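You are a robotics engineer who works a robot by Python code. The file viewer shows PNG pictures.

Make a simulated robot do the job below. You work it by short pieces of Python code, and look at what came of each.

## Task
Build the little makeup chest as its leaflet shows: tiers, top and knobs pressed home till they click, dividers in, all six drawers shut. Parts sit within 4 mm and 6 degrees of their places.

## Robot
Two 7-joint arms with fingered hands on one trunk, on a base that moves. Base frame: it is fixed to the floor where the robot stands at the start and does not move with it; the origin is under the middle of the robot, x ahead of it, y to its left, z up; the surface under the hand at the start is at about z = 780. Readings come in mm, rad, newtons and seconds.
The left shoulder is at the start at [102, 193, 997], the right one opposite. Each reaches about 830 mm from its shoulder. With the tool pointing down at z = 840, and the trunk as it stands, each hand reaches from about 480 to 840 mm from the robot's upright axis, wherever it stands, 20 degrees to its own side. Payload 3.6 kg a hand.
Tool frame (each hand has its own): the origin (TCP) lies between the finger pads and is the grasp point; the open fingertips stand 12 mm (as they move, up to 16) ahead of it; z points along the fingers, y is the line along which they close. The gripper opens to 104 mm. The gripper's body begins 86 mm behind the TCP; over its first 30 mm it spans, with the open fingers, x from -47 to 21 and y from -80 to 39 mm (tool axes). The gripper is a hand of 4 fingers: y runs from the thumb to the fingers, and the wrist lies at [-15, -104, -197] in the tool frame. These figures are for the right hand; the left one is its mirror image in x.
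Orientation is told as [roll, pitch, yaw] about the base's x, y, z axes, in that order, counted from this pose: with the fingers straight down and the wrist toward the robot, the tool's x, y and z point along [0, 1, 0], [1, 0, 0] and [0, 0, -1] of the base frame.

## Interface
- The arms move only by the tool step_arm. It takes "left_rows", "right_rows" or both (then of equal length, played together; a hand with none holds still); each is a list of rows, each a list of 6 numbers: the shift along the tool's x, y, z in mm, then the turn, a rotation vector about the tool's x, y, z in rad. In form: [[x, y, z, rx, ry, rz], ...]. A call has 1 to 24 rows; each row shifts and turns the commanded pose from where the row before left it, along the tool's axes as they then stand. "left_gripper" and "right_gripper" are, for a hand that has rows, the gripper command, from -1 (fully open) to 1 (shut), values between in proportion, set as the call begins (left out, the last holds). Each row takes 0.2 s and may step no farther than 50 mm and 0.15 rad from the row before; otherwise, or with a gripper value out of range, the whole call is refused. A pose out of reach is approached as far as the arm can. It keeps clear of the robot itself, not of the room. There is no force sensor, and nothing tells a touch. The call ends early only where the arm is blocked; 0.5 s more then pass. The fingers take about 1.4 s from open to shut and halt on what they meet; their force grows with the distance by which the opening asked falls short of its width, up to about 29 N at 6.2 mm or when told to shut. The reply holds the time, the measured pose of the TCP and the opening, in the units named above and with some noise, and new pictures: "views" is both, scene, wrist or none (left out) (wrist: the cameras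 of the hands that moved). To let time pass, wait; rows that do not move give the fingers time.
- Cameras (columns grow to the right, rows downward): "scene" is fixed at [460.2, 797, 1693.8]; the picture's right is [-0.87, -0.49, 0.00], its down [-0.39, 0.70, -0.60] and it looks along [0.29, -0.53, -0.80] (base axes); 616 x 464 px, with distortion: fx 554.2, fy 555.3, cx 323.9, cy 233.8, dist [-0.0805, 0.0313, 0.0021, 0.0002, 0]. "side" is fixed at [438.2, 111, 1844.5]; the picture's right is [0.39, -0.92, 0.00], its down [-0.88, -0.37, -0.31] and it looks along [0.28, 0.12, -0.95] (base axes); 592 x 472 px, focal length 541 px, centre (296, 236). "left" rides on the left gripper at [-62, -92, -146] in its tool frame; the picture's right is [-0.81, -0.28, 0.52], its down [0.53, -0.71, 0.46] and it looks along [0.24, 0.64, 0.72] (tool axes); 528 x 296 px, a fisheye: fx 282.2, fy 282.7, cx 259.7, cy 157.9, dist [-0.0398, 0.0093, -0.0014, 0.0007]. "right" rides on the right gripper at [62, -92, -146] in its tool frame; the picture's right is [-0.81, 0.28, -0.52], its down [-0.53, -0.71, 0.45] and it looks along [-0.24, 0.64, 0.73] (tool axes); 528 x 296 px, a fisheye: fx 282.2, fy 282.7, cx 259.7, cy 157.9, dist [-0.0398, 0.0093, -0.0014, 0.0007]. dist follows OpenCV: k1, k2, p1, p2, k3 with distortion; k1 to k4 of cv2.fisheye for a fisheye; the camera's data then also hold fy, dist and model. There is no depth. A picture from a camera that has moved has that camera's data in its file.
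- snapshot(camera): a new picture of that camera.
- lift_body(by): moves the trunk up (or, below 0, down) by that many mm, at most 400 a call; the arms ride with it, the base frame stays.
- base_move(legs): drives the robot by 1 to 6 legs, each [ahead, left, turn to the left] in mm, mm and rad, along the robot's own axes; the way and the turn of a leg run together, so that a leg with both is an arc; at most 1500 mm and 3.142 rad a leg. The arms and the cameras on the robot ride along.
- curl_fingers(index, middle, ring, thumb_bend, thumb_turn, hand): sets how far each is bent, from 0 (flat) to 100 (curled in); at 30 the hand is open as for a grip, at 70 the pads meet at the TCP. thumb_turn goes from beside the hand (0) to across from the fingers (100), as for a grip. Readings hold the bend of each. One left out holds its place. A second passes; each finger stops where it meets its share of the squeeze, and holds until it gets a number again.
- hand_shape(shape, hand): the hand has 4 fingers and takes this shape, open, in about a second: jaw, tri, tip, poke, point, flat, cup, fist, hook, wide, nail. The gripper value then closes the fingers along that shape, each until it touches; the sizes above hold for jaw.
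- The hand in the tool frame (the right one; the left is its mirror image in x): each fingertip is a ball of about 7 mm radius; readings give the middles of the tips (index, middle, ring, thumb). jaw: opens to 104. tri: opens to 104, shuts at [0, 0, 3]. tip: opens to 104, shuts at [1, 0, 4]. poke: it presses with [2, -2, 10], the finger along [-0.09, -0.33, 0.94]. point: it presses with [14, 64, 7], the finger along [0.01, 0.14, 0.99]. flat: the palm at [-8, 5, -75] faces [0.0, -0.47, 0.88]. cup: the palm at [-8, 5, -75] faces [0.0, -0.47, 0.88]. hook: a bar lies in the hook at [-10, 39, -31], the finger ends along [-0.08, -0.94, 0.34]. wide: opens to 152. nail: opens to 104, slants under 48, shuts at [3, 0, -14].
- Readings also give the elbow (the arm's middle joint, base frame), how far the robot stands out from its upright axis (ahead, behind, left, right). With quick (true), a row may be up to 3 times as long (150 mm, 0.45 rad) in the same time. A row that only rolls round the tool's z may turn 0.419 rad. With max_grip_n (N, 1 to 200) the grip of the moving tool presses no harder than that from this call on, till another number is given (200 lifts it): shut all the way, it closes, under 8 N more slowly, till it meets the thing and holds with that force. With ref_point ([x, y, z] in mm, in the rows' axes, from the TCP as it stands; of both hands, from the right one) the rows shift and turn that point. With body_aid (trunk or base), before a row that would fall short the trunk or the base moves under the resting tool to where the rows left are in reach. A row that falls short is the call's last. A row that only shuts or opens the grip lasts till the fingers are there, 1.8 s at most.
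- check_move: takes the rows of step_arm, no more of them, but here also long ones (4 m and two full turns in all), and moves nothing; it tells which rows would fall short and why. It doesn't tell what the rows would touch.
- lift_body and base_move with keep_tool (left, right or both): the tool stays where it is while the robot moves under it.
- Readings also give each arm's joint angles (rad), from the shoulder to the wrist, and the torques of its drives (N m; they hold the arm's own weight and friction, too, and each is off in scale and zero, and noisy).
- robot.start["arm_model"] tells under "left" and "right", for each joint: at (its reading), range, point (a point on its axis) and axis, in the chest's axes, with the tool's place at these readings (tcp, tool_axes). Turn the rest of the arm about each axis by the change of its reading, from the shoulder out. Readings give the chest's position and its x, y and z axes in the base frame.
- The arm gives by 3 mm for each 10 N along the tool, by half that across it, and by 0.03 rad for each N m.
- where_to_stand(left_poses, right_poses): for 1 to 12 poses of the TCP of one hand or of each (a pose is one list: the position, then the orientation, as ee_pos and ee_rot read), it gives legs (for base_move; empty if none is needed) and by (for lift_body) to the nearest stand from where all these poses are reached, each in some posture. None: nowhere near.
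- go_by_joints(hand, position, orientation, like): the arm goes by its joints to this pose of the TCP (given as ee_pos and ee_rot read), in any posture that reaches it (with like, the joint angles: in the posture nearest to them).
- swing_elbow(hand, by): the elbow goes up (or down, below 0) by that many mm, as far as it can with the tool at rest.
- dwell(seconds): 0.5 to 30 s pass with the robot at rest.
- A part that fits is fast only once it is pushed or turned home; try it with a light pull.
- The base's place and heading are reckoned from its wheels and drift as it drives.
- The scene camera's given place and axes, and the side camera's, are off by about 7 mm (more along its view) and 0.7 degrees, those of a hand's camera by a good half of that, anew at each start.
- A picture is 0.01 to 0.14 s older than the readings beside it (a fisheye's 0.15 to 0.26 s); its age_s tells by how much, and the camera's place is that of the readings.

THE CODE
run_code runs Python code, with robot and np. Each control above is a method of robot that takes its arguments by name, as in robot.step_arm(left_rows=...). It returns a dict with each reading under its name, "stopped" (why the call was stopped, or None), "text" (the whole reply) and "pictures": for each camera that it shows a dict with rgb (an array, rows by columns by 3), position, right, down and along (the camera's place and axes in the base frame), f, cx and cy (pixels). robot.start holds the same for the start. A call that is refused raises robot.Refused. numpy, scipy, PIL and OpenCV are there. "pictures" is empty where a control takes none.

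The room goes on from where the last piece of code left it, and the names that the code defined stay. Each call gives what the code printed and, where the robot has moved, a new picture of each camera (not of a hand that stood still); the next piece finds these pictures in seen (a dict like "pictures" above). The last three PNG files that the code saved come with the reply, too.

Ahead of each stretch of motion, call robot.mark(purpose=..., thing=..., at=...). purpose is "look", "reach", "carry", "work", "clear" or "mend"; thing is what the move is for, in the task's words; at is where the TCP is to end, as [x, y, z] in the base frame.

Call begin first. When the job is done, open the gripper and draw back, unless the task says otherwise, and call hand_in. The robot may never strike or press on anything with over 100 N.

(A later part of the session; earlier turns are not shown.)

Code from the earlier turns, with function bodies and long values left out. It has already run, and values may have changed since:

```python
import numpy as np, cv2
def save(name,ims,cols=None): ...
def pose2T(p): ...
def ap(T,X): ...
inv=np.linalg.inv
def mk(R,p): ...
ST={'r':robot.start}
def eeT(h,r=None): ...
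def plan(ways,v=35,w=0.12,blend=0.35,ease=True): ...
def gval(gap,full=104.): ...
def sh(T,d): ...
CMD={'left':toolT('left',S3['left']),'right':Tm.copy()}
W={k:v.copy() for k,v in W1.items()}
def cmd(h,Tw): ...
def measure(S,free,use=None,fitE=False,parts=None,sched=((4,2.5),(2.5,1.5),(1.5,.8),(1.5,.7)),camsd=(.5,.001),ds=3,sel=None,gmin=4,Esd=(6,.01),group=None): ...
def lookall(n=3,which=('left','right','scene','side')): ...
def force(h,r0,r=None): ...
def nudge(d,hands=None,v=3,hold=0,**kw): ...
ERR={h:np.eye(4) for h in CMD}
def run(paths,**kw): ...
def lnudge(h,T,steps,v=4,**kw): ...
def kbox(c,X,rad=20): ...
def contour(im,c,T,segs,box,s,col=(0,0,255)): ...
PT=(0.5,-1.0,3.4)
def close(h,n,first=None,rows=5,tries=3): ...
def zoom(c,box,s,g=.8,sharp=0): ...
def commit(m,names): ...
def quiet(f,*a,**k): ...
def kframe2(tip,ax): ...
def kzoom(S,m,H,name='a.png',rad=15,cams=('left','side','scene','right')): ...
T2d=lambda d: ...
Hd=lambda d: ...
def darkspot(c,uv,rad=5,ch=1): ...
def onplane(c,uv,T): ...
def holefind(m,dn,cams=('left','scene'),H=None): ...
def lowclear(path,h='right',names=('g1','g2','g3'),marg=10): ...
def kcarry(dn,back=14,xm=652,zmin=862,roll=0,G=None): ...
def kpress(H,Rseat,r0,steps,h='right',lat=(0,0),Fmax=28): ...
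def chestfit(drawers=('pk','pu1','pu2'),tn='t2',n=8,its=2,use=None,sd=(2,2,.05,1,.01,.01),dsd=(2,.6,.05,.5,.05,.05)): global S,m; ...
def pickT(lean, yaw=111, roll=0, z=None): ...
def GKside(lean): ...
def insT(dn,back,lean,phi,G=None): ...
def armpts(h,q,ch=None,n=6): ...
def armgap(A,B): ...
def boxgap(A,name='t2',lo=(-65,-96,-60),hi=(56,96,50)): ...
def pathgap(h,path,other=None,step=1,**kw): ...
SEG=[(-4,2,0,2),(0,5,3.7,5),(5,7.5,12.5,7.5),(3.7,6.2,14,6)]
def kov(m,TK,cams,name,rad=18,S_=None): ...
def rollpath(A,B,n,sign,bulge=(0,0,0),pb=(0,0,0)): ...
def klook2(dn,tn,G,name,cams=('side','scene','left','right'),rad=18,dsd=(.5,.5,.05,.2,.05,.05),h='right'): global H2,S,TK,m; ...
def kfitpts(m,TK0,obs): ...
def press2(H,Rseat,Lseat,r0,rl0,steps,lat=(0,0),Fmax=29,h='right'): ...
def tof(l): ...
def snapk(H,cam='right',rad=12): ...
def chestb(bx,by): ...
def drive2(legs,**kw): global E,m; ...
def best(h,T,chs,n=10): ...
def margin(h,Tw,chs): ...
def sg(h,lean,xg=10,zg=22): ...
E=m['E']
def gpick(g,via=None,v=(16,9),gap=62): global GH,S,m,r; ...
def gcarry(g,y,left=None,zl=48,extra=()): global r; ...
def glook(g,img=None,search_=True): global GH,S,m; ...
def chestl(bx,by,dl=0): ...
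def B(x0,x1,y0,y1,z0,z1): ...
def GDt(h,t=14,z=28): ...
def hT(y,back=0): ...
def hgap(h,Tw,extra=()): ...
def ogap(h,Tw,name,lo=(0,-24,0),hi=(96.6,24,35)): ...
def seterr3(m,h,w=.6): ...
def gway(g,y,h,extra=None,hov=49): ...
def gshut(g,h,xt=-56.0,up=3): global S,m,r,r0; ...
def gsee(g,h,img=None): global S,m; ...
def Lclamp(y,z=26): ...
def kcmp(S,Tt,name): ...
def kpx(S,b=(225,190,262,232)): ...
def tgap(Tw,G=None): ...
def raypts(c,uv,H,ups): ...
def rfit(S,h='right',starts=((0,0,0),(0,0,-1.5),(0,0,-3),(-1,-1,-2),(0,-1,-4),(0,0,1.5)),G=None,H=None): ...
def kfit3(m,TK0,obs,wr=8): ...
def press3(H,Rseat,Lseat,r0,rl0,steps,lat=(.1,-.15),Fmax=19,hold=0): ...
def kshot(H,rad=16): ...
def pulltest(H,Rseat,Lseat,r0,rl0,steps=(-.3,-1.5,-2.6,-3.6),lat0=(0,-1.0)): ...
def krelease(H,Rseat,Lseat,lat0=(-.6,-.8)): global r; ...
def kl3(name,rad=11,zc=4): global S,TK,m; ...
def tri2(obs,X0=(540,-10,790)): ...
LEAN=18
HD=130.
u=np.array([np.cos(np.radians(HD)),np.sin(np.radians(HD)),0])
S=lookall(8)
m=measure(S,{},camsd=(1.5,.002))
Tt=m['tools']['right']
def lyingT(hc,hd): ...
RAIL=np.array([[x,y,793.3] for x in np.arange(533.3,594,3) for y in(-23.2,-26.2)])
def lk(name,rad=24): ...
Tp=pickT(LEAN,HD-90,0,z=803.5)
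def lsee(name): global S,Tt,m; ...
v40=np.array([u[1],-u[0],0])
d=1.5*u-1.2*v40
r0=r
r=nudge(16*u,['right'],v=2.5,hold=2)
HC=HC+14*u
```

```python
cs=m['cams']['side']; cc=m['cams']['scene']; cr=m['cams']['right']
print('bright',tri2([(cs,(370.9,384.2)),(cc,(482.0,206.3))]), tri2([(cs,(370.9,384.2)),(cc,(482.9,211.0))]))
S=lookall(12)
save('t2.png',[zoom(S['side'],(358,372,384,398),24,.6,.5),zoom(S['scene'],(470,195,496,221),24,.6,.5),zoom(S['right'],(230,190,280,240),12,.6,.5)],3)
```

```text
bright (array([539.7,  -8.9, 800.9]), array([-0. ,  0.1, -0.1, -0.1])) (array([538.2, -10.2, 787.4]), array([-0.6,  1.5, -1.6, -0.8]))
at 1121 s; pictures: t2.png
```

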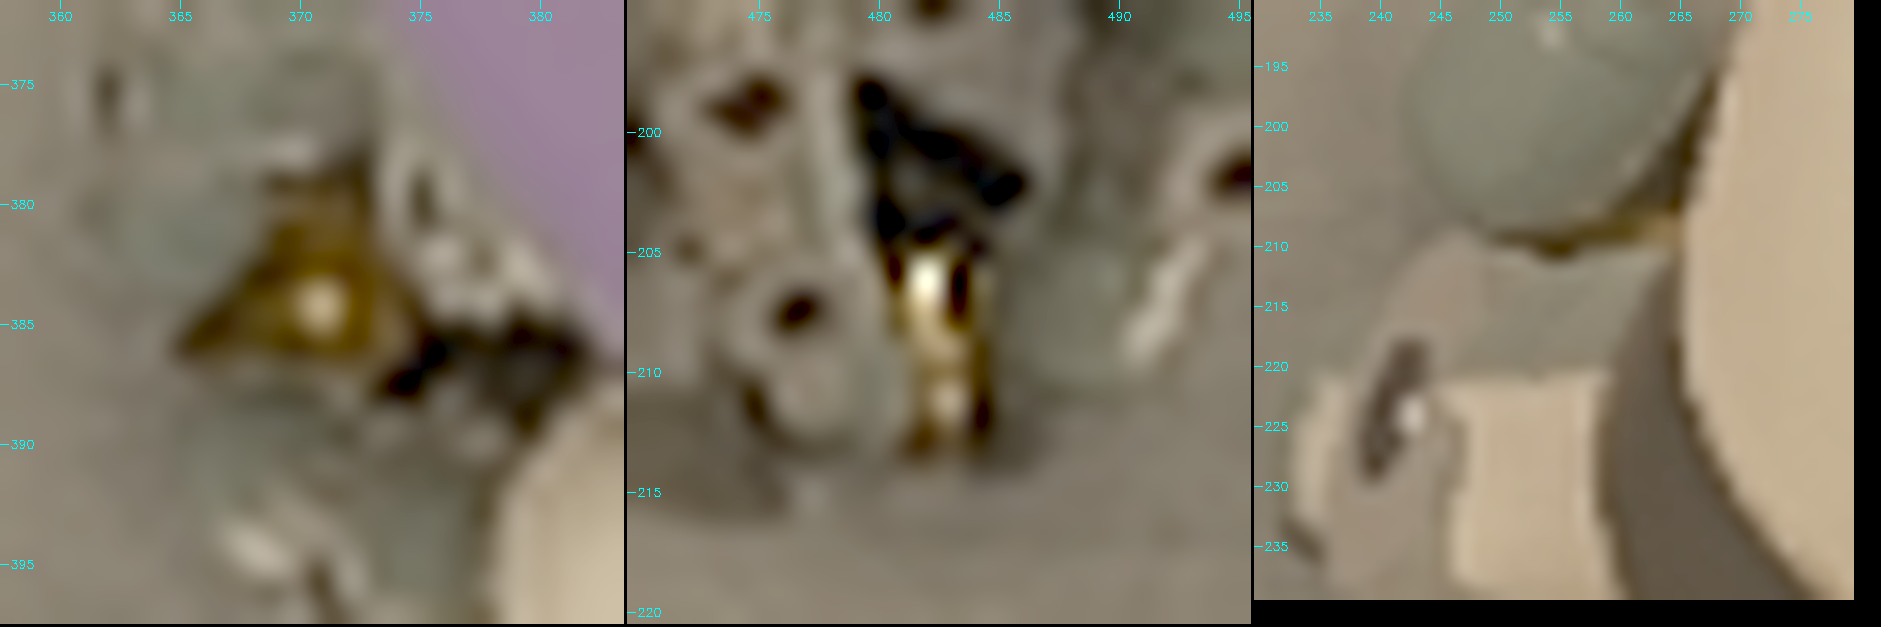

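```python
robot.mark(purpose='mend',thing='loose small knob: tip it onto its side',at=[533,0,803])
KS=np.array([539.7,-8.9,785.0]); seterr3(m,'right',.6)
XK=KS-13*u; Tb=pickT(LEAN,HD-90,0,z=809)
a=E@CMD['right']@ERR['right']; XK=KS.copy(); Tm_=pickT(LEAN,HD-90,0,z=815)
r=run(plan({'right':[cmd('right',T) for T in(sh(a,1.5*u+[0,0,14]),Tm_,sh(Tb,[0,0,5]),Tb)]},v=[6,6,6,4],w=.1,blend=.3),hold=2); print(r['right_fingertips'])
S=lookall(10); m=quiet(measure,S,{},camsd=(1.5,.002)); Tt=m['tools']['right']
print('pinch cam',ap(Tt,PT).round(1),'ee',ap(E@eeT('right'),PT).round(1))
TS=mk(np.diag([1.,-1,-1]),KS+[0,0,12.5])
ims=[]
for k in('right','side','scene'):
    c=m['cams'][k]; b=kbox(c,KS+[0,0,8],22); s_=int(600/(b[2]-b[0])); im=zoom(S[k],b,s_,.8,.5); contour(im,c,TS,SEG[:3],b,s_); ims.append(im)
save('t1.png',ims,3)
```

```text
t1123.1 right pos [550.9 -17.1 812.5] err [-2.22  1.89 -1.23] [0.06 0.24 0.12] gap 3.8 q [1.7, 1.38, -1.36, 1.54, 2.16, -0.98, -0.71] elb [244.0, -160.2, 1064.2]
[[0.7, 9.2, 3.7], [-8.6, -4.0, -47.7], [-25.5, -7.6, -54.8], [-0.7, -9.8, 3.0]]
pinch cam [547.4 -18.8 809.8] ee [546.6 -18.2 809.4]
at 1123 s; pictures: scene, right, side, t1.png
```

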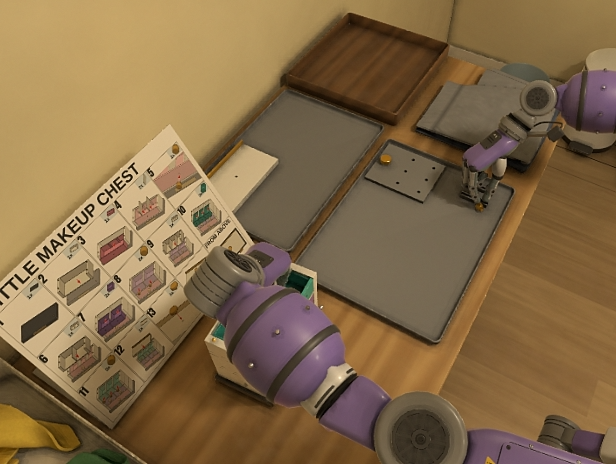

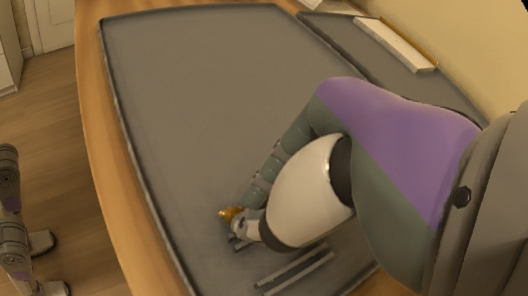

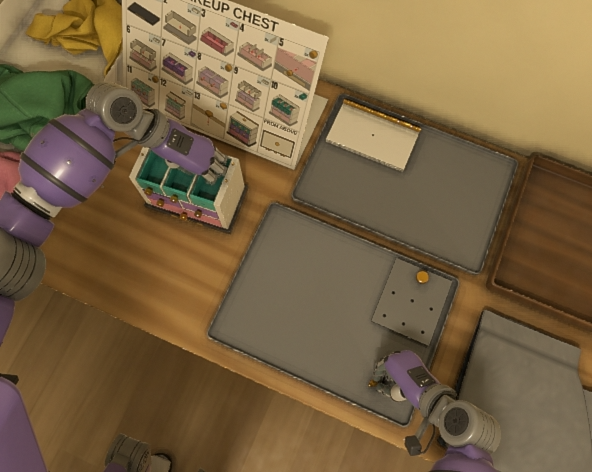

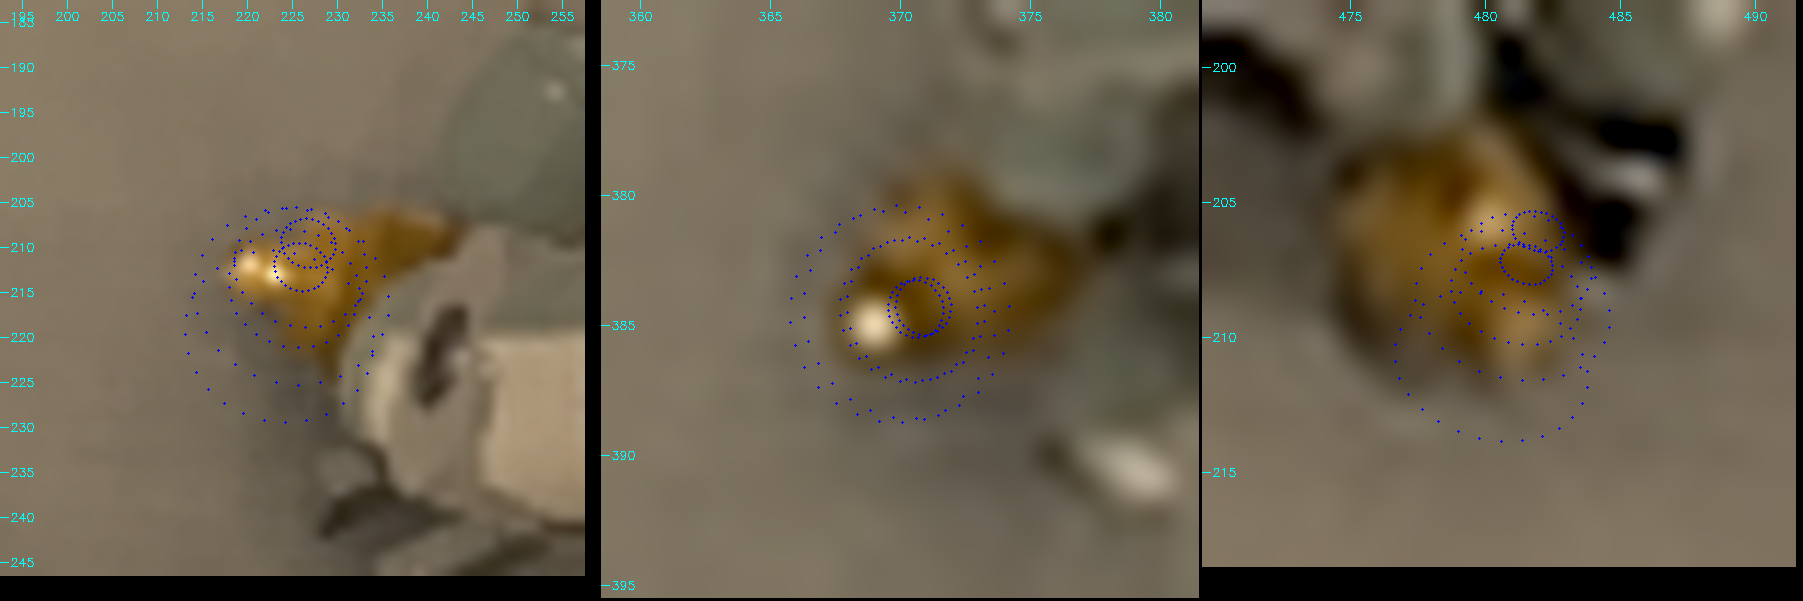

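```python
robot.mark(purpose='mend',thing='loose small knob: pinch it beside the rail',at=[547,-13,797])
HC=np.array([545.8,-14.6,792.3]); HD=132.; u=np.array([np.cos(np.radians(HD)),np.sin(np.radians(HD)),0]); v40=np.array([u[1],-u[0],0])
seterr3(m,'right',.6); XK=HC+1.8*v40; Tp=pickT(LEAN,HD-90,15,z=807)
r=run(plan({'right':[cmd('right',Tp)]},v=4,w=.06),grip={'right':gval(18)},max_grip_n=200,hold=2); print(r['right_fingertips'])
lsee('t2.png')
```

```text
t1124.8 right pos [550.8 -12.2 809.1] err [-3.23  0.56 -1.49] [ 0.08 -0.03 -0.09] gap 15.8 q [1.85, 1.23, -1.45, 1.45, 1.97, -1.23, -0.57] elb [286.4, -144.2, 1058.7]
[[0.2, 16.0, 4.7], [-8.6, -4.0, -47.7], [-25.5, -7.6, -54.8], [1.0, -16.8, 2.8]]
pinch cam [546.6 -14.5 805.8] ee [546.  -13.9 806.4] tips [[557.6, -2.6, 800.4], [536.0, -25.3, 810.4]]
at 1125 s; pictures: scene, right, side, t2.png
```

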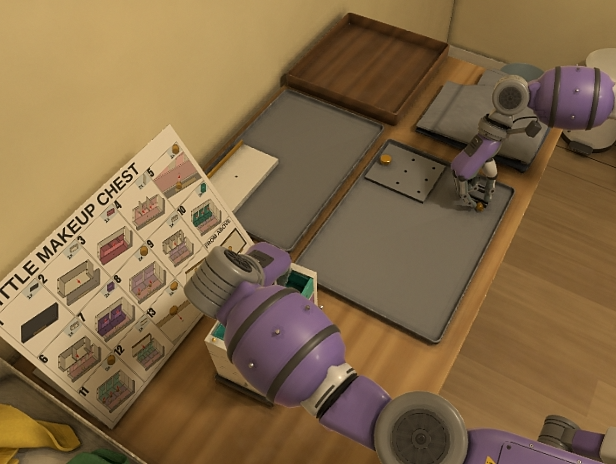

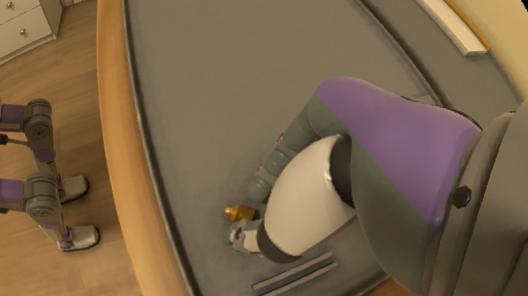

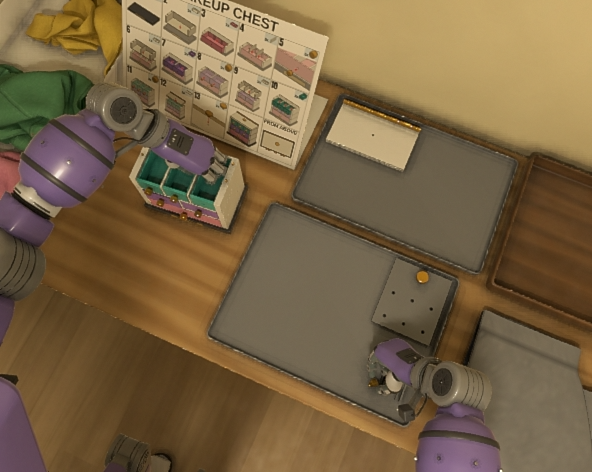

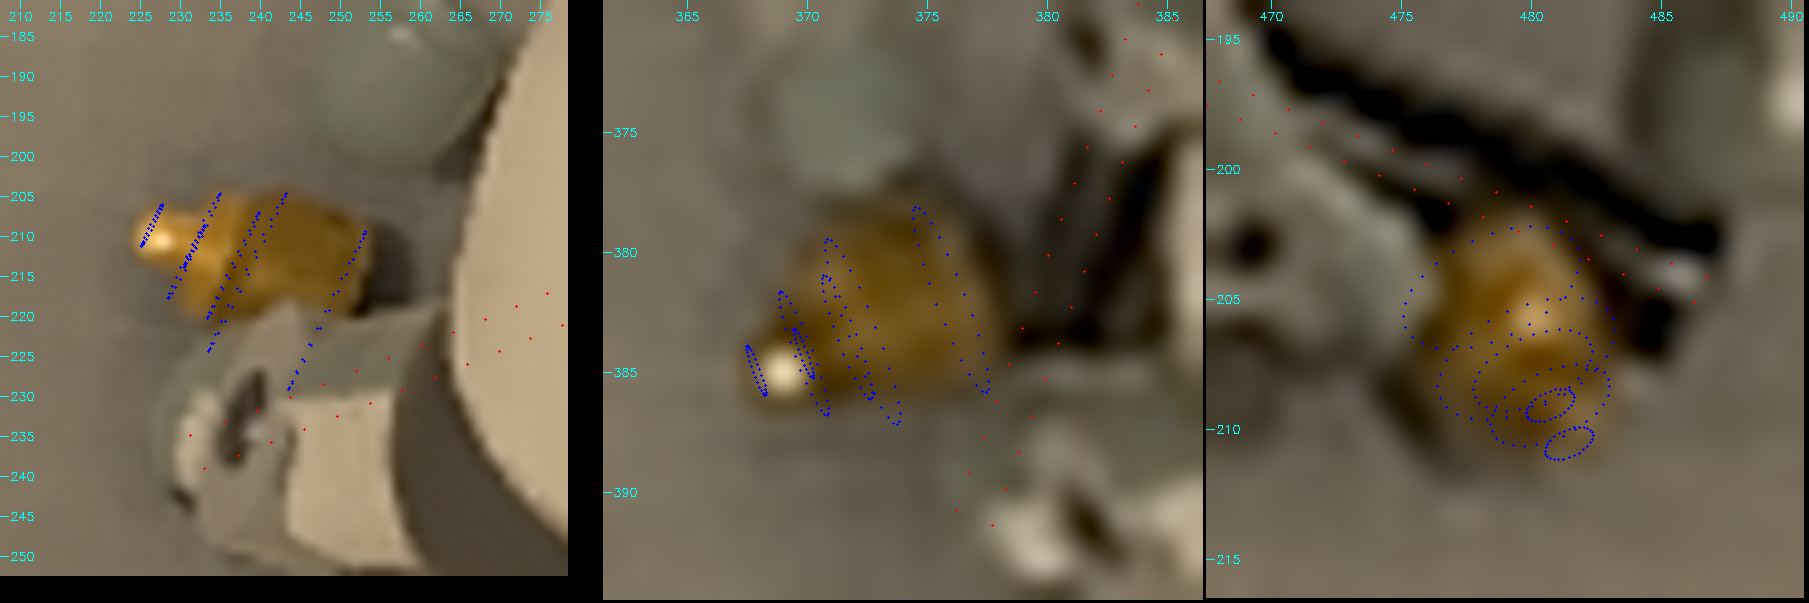

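```python
seterr3(m,'right',.7); r0=ST['r']
HD=134.; u=np.array([np.cos(np.radians(HD)),np.sin(np.radians(HD)),0]); v40=np.array([u[1],-u[0],0])
XK=HC+1.2*v40+.2*u; Tp=pickT(LEAN,HD-90,13,z=797.0)
r=run(plan({'right':[cmd('right',Tp)]},v=2.5,w=.04),hold=2); print(force('right',r0),r['right_fingertips'])
lsee('t1.png')
```

```text
t1126.3 right pos [552.2  -8.9 799.7] err [-1.83  3.13 -1.99] [ 0.02  0.37 -0.22] gap 16.0 q [1.82, 1.22, -1.44, 1.44, 1.99, -1.2, -0.62] elb [287.6, -142.2, 1059.1]
[-0.13 -0.22 -0.93] [[0.2, 16.0, 4.7], [-8.6, -4.0, -47.7], [-25.5, -7.6, -54.8], [1.0, -16.8, 2.8]]
pinch cam [548.3 -12.4 797.1] ee [547.5 -10.7 796.9] tips [[559.1, -0.2, 792.1], [537.9, -23.5, 801.3]]
at 1126 s; pictures: scene, right, side, t1.png
```

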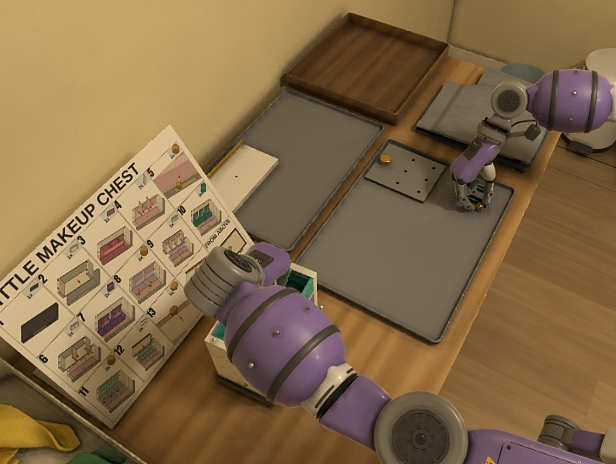

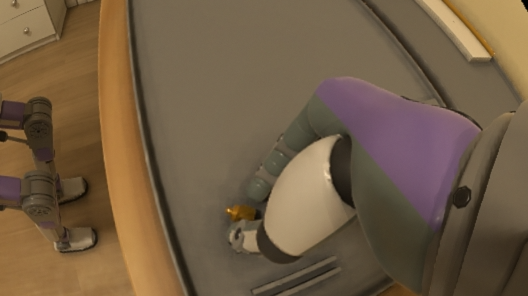

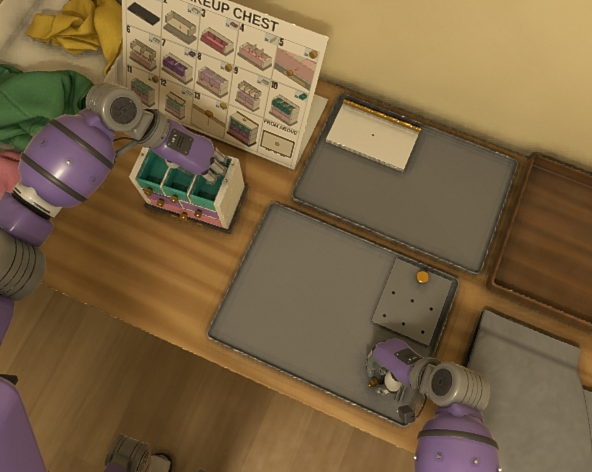

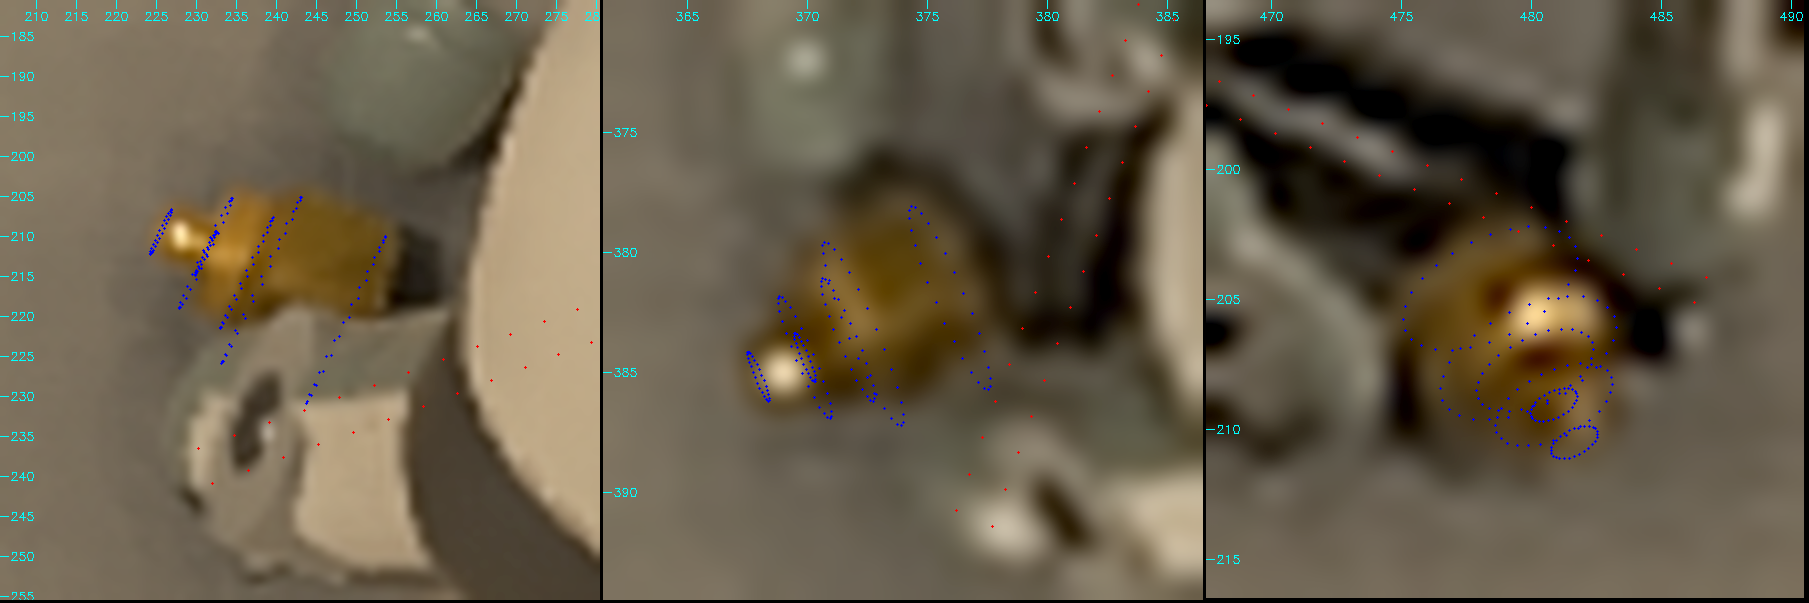

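```python
HC=np.array([546.8,-13.7,792.3]); HD=141.; r0=ST['r']
r=close('right',4,rows=7); print(force('right',r0))
lsee('t2.png')
```

```text
gap 6.5 [[1.0, 6.2, 3.6], [-7.5, -4.0, -54.0], [-25.3, -6.0, -62.1], [0.1, -15.1, 3.5]]
[ 1.76  1.55 -2.05]
pinch cam [547.9 -12.9 797.5] ee [547.1 -11.2 797.3] tips [[552.2, -7.3, 795.9], [538.9, -23.4, 800.4]]
at 1128 s; pictures: scene, right, side, t2.png
```

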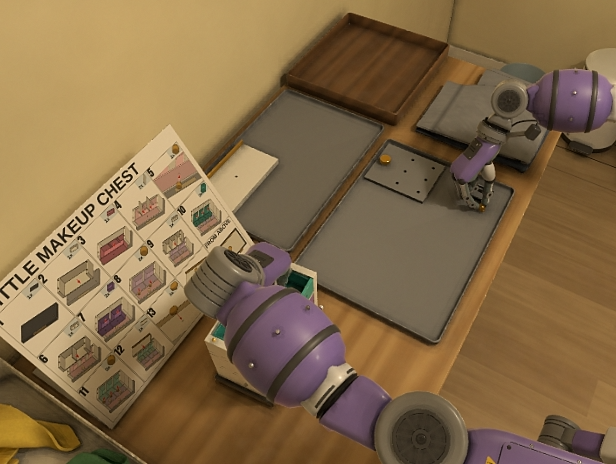

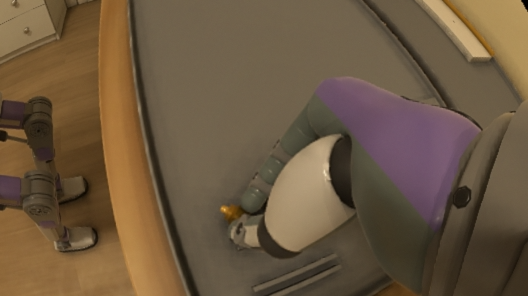

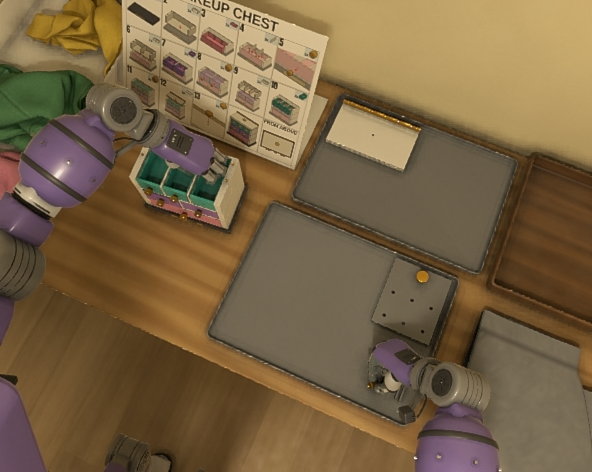

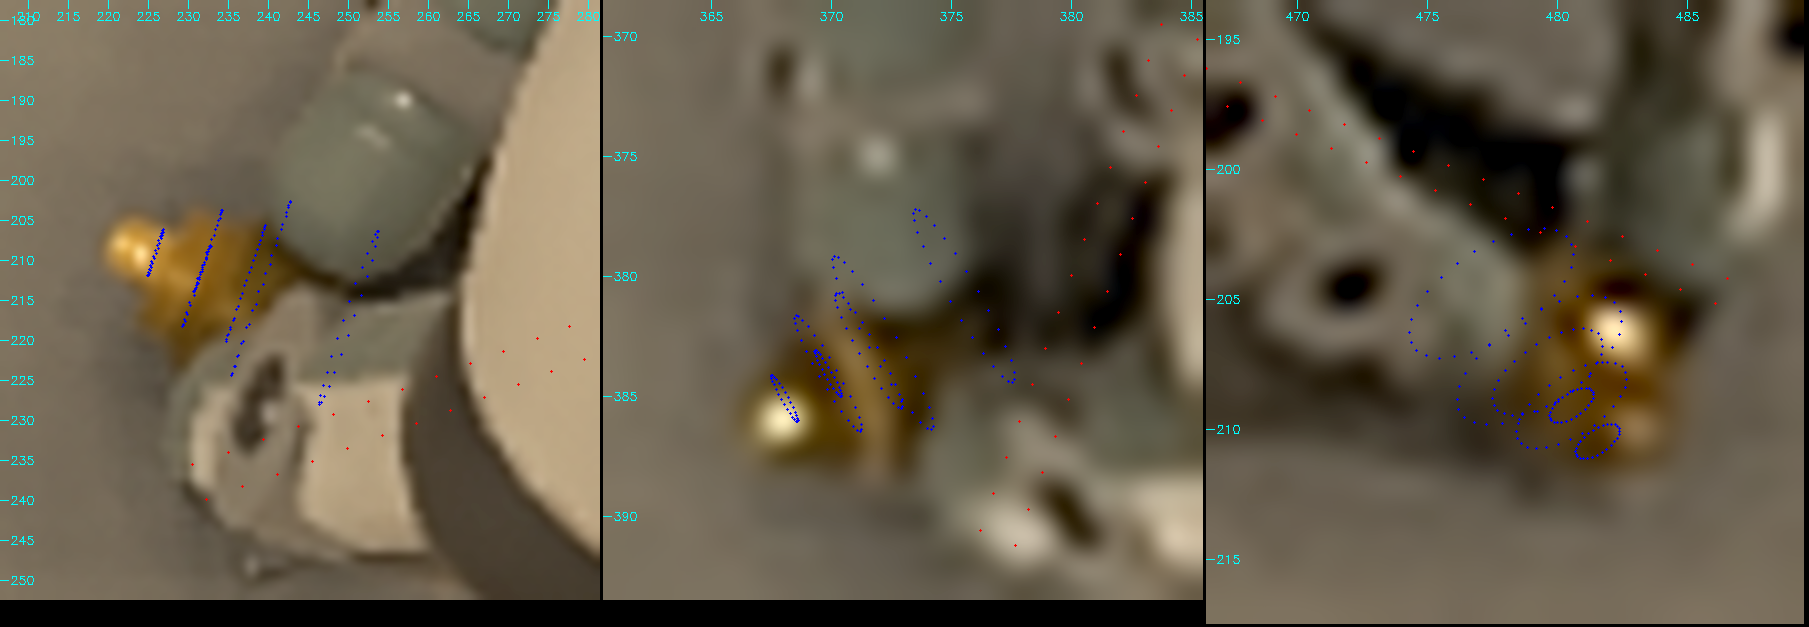

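```python
cs=m['cams']['side']; cc=m['cams']['scene']; cr=m['cams']['right']
print(tri2([(cs,(367.9,386.0)),(cc,(483.0,210.0)),(cr,(222.5,208.2))]))
ud=np.array([np.cos(np.radians(124)),np.sin(np.radians(124)),0])
r=nudge(12*ud+[0,0,.6],['right'],v=2,hold=2); print(force('right',r0),r['right_fingertips'])
HC=np.array([542.0,-11.5,792.3])+11.5*ud; HD=128.
lsee('t1.png')
```

```text
(array([534.5,  -5.3, 795.9]), array([-0.2,  0.2, -0. , -0.1,  0.1,  0. ]))
t1129.9 right pos [546.2  -1.3 799.8] err [-1.06  0.82 -2.49] [-0.02  0.33 -0.1 ] gap 8.4 q [1.81, 1.24, -1.44, 1.5, 1.98, -1.18, -0.58] elb [282.0, -148.0, 1058.8]
[-0.8   1.92 -1.51] [[0.8, 7.3, 2.2], [-8.1, -3.4, -54.6], [-25.0, -5.6, -63.0], [0.4, -12.8, 2.7]]
pinch cam [541.9  -2.9 797.7] ee [541.5  -3.  797. ] tips [[547.5, 3.3, 797.1], [534.5, -11.5, 800.9]]
at 1130 s; pictures: scene, right, side, t1.png
```

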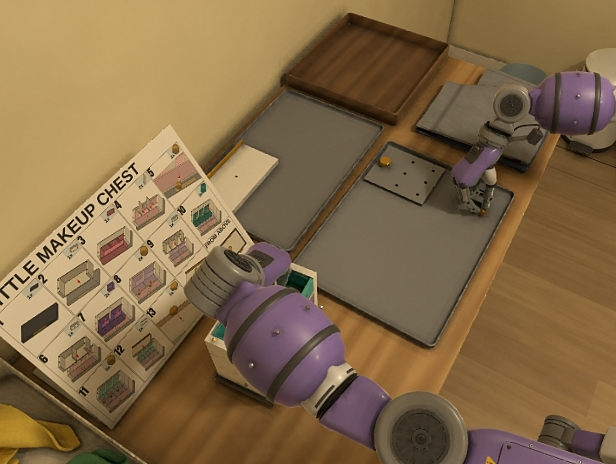

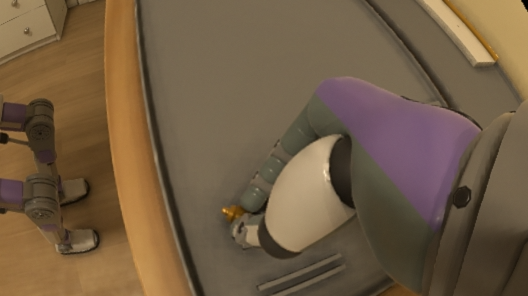

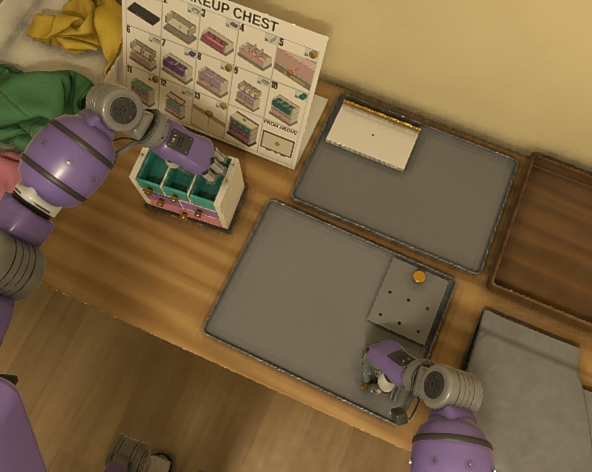

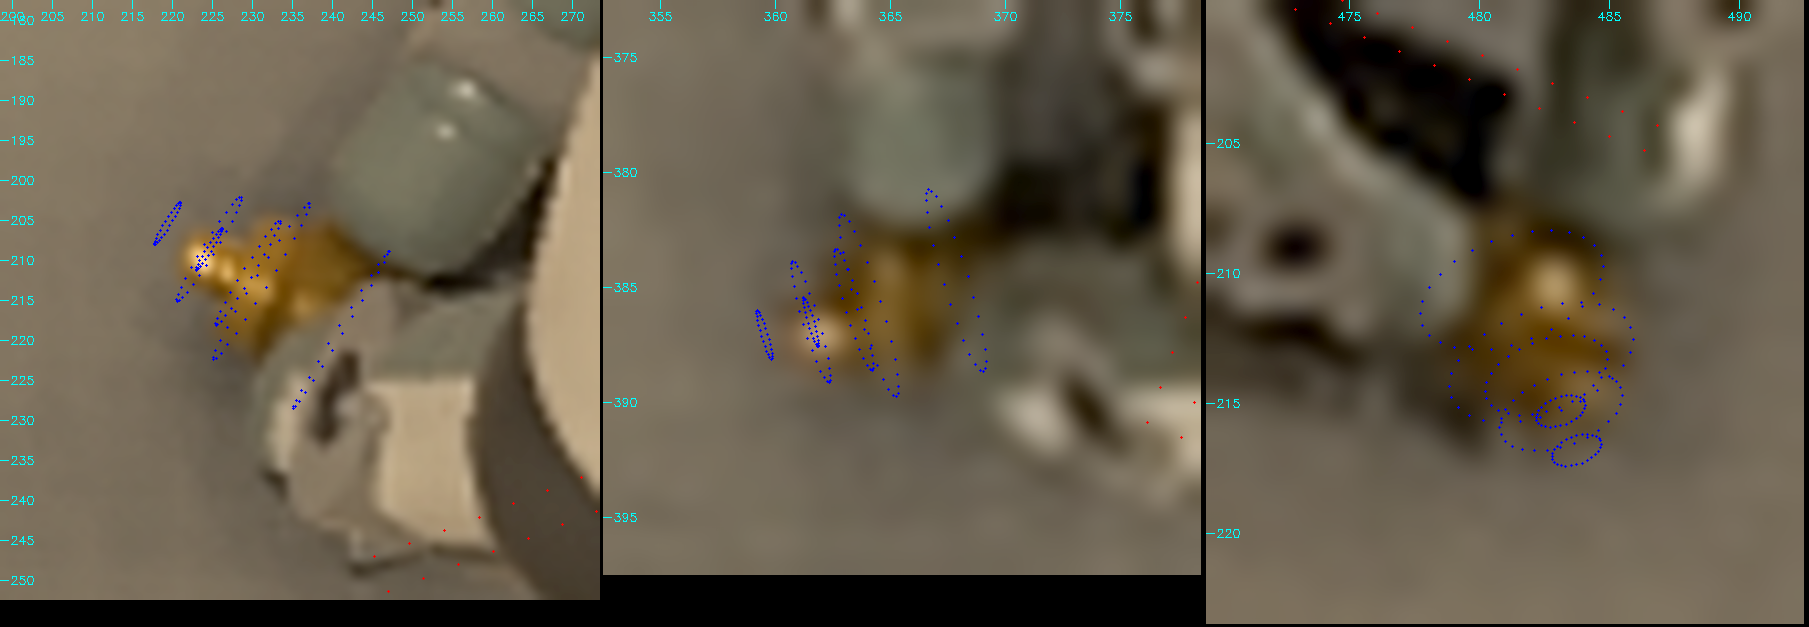

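```python
seterr3(m,'right',.7); a=E@CMD['right']@ERR['right']
XK=np.array([537.5,-3.0,792.3]); Tp=pickT(LEAN,40,0,z=806)
r=run(plan({'right':[cmd('right',sh(a,[0,0,3])),cmd('right',Tp)]},v=[1.5,3],w=.06),grip={'right':gval(24)},max_grip_n=200,hold=2); print(r['right_fingertips'])
S=lookall(10); H0=np.array(W['hold']); W['hold']=H0+np.array([0,8,0,0,0,0])
m=measure(S,{'hold':[4,4,.05,3,.01,.01]},camsd=(1.5,.002),sched=((6,4),(4,2.5),(2.5,1.5),(1.5,.8),(1.5,.7))); commit(m,['hold']); Tt=m['tools']['right']
D=pose2T(W['hold'])@inv(pose2T(H0)); RAIL=ap(D,RAIL); print('rail corner',RAIL[0],'pinch',ap(Tt,PT))
HC=np.array([537.5,-3.0,792.3]); HD=130.
lk('t2.png',rad=28)
```

```text
t1132.9 right pos [541.4  -1.8 808.7] err [-0.63  1.54 -2.33] [-0.07  0.44 -0.28] gap 24.1 q [1.7, 1.4, -1.4, 1.63, 2.14, -0.92, -0.66] elb [231.0, -162.0, 1064.6]
[[-0.1, 19.7, 3.8], [-9.1, -4.2, -47.2], [-24.5, -6.8, -55.1], [-0.3, -19.7, 3.2]]
n 4534 med 0.207
hold [721.79 -21.84 792.28  -2.08   0.01   0.  ] d [-1.6  -0.38 -0.01 -1.04  0.    0.  ] sd [0.2  0.19 0.05 0.16 0.01 0.01]
cams {'left': [0.36, -0.26, 2.6, 0.04, -0.01, -0.26], 'right': [-0.12, 0.72, 0.71, -0.05, -0.02, 0.01], 'scene': [-0.05, 0.02, -0.05, 0.0, 0.0, 0.01], 'side': [-0.01, -0.04, 0.01, 0.0, -0.01, 0.03]} E [ 0. -0.  0.]
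rail corner [531.84 -12.13 793.29] pinch [537.24  -2.92 806.17]
at 1133 s; pictures: scene, right, side, t2.png
```

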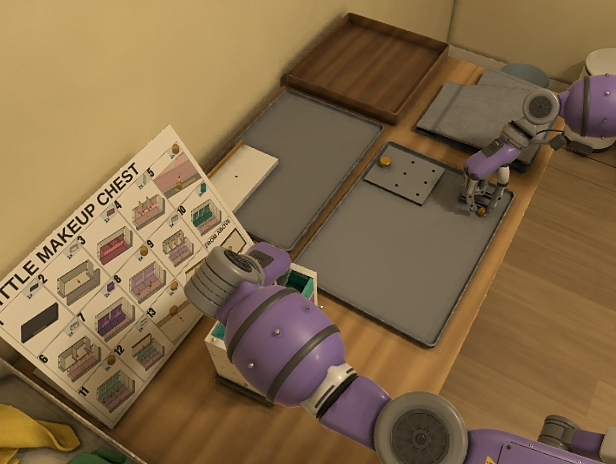

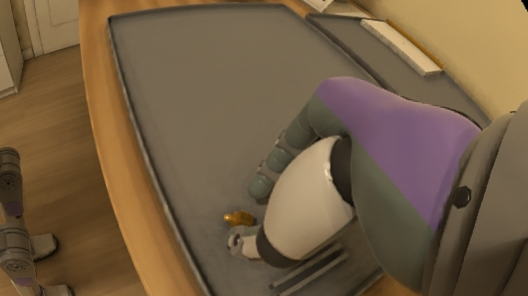

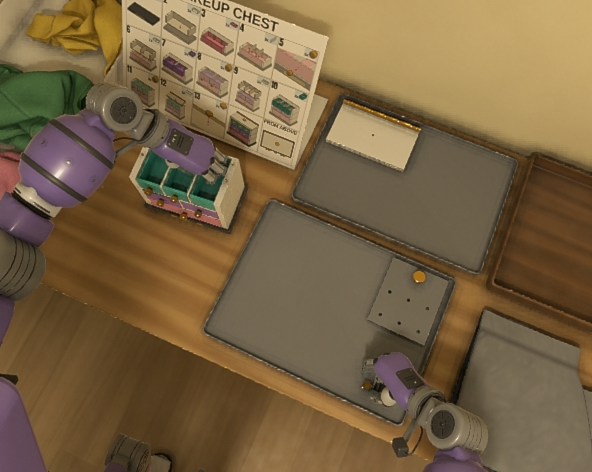

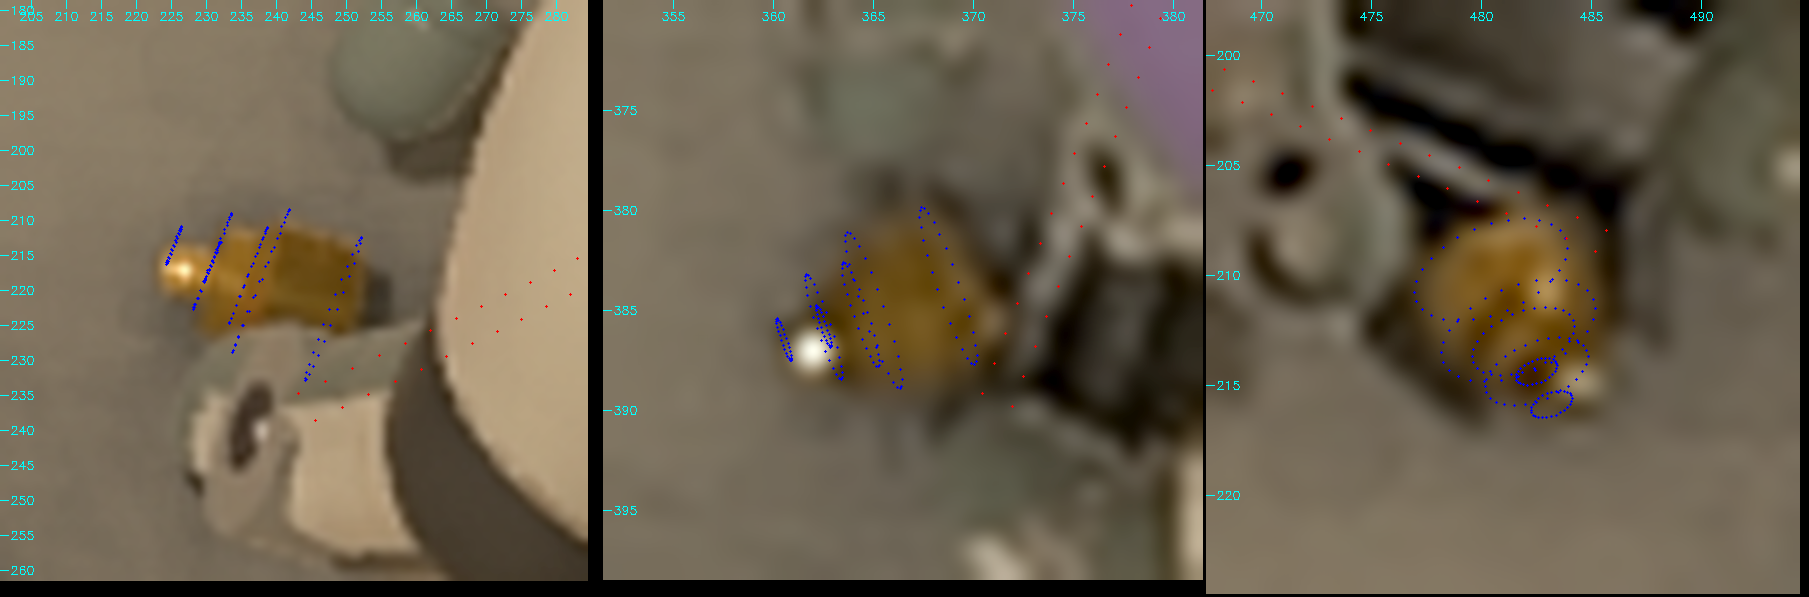

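```python
robot.mark(purpose='mend',thing='loose small knob: nudge it past the end of the rack',at=[530,-14,796])
seterr3(m,'right',.7); r0=ST['r']
IT=np.array([0,21.5,4.0]); Rr=pickT(LEAN,40,0)[:3,:3]
def idxT(p): return mk(Rr,np.array(p,float)-Rr@IT)
r=run(plan({'right':[cmd('right',idxT([555.5,-2.8,803])),cmd('right',idxT([555.5,-2.8,793.3]))]},v=[5,3.5],w=.06,blend=.3),grip={'right':gval(28)},hold=2); print(force('right',r0),r['right_fingertips'])
HC=np.array([537.3,-4.3,792.3]); HD=134.
lsee('t1.png')
```

```text
t1134.8 right pos [541.2 -16.3 797.2] err [-1.76  1.19 -1.85] [0.2  0.06 0.28] gap 27.2 q [1.67, 1.4, -1.39, 1.56, 2.2, -0.93, -0.76] elb [234.9, -163.6, 1063.5]
[-0.11 -0.46  0.84] [[1.1, 21.0, 4.2], [-9.1, -4.2, -47.2], [-24.5, -6.8, -55.1], [-0.1, -22.8, 3.6]]
pinch cam [537.4 -17.2 793.5] ee [536.9 -17.3 794.1] tips [[553.6, -2.3, 793.1], [521.1, -31.7, 792.9]]
at 1135 s; pictures: scene, right, side, t1.png
```

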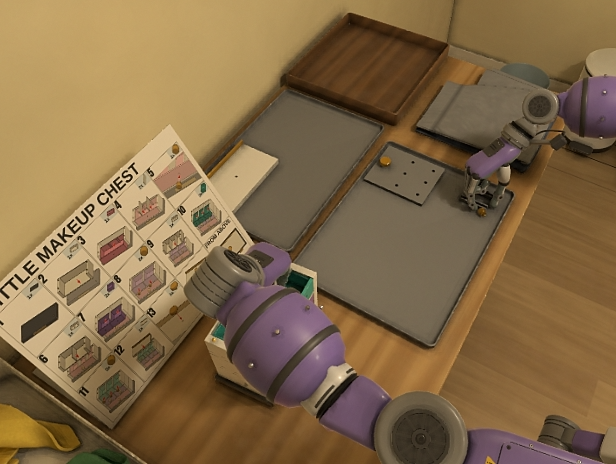

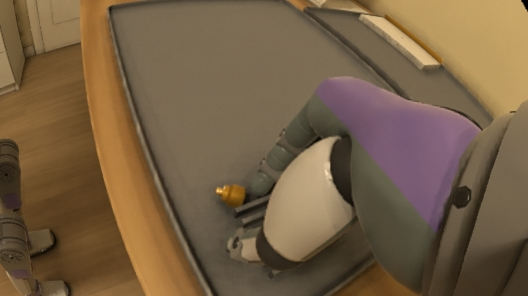

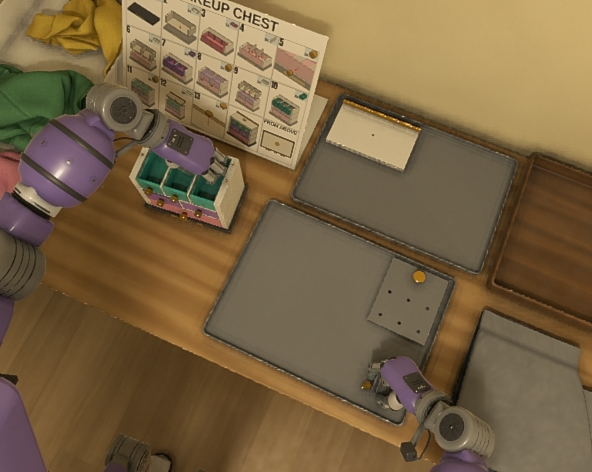

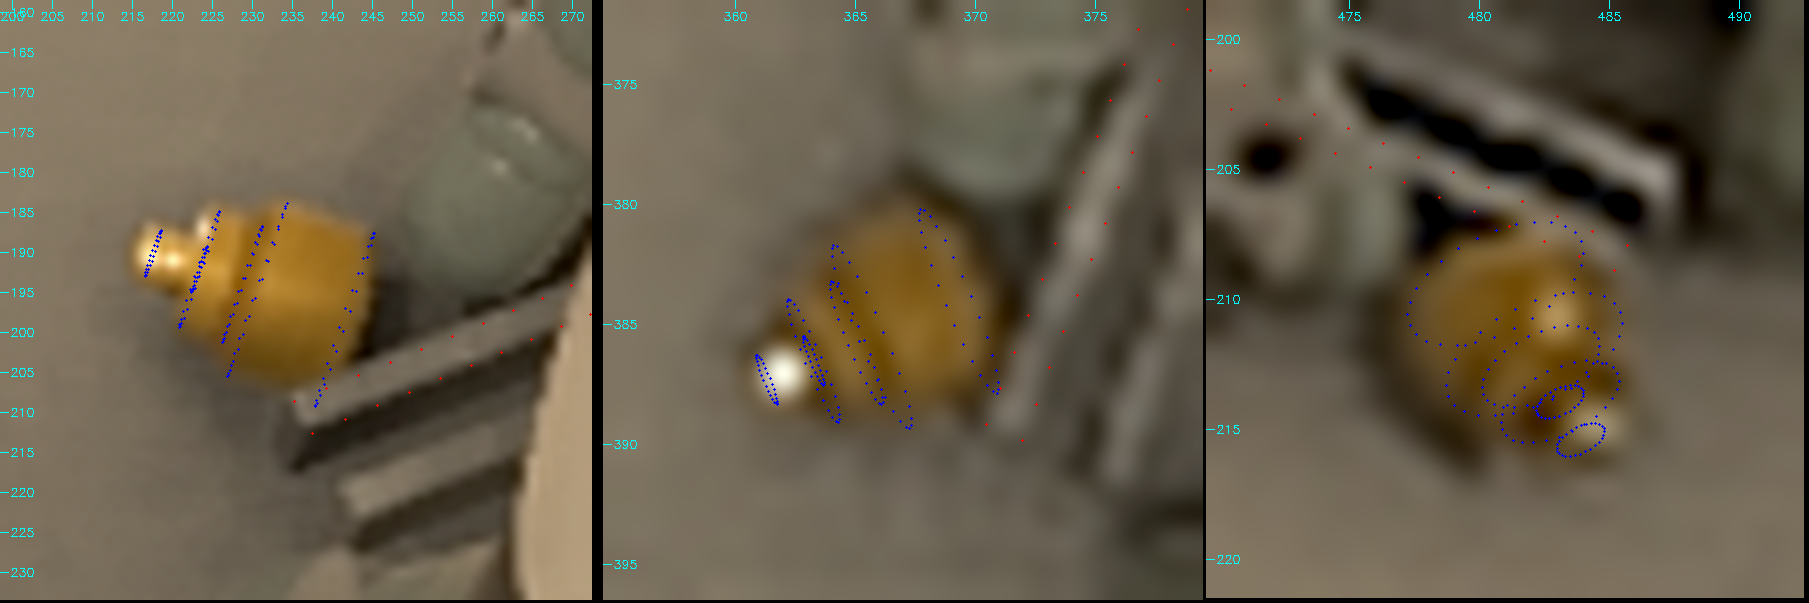

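```python
r0=ST['r']
r=lnudge('right',np.eye(4),[[-1.2,-1.7,0],[-11,-1.2,0]],v=[1.5,1.6],hold=2); print(force('right',r0))
HC=np.array([529.5,-3.5,792.3]); HD=150.
lsee('t2.png')
```

```text
t1136.9 right pos [529.2 -17.6 797.7] err [-2.76  1.16 -1.35] [0.16 0.1  0.17] gap 27.6 q [1.65, 1.43, -1.39, 1.61, 2.2, -0.92, -0.76] elb [223.6, -164.8, 1067.8]
[ 0.05 -0.16 -0.35]
pinch cam [525.9 -17.8 794.1] ee [524.9 -18.5 794.6] tips [[542.2, -2.9, 793.7], [509.6, -32.3, 793.5]]
at 1137 s; pictures: scene, right, side, t2.png
```

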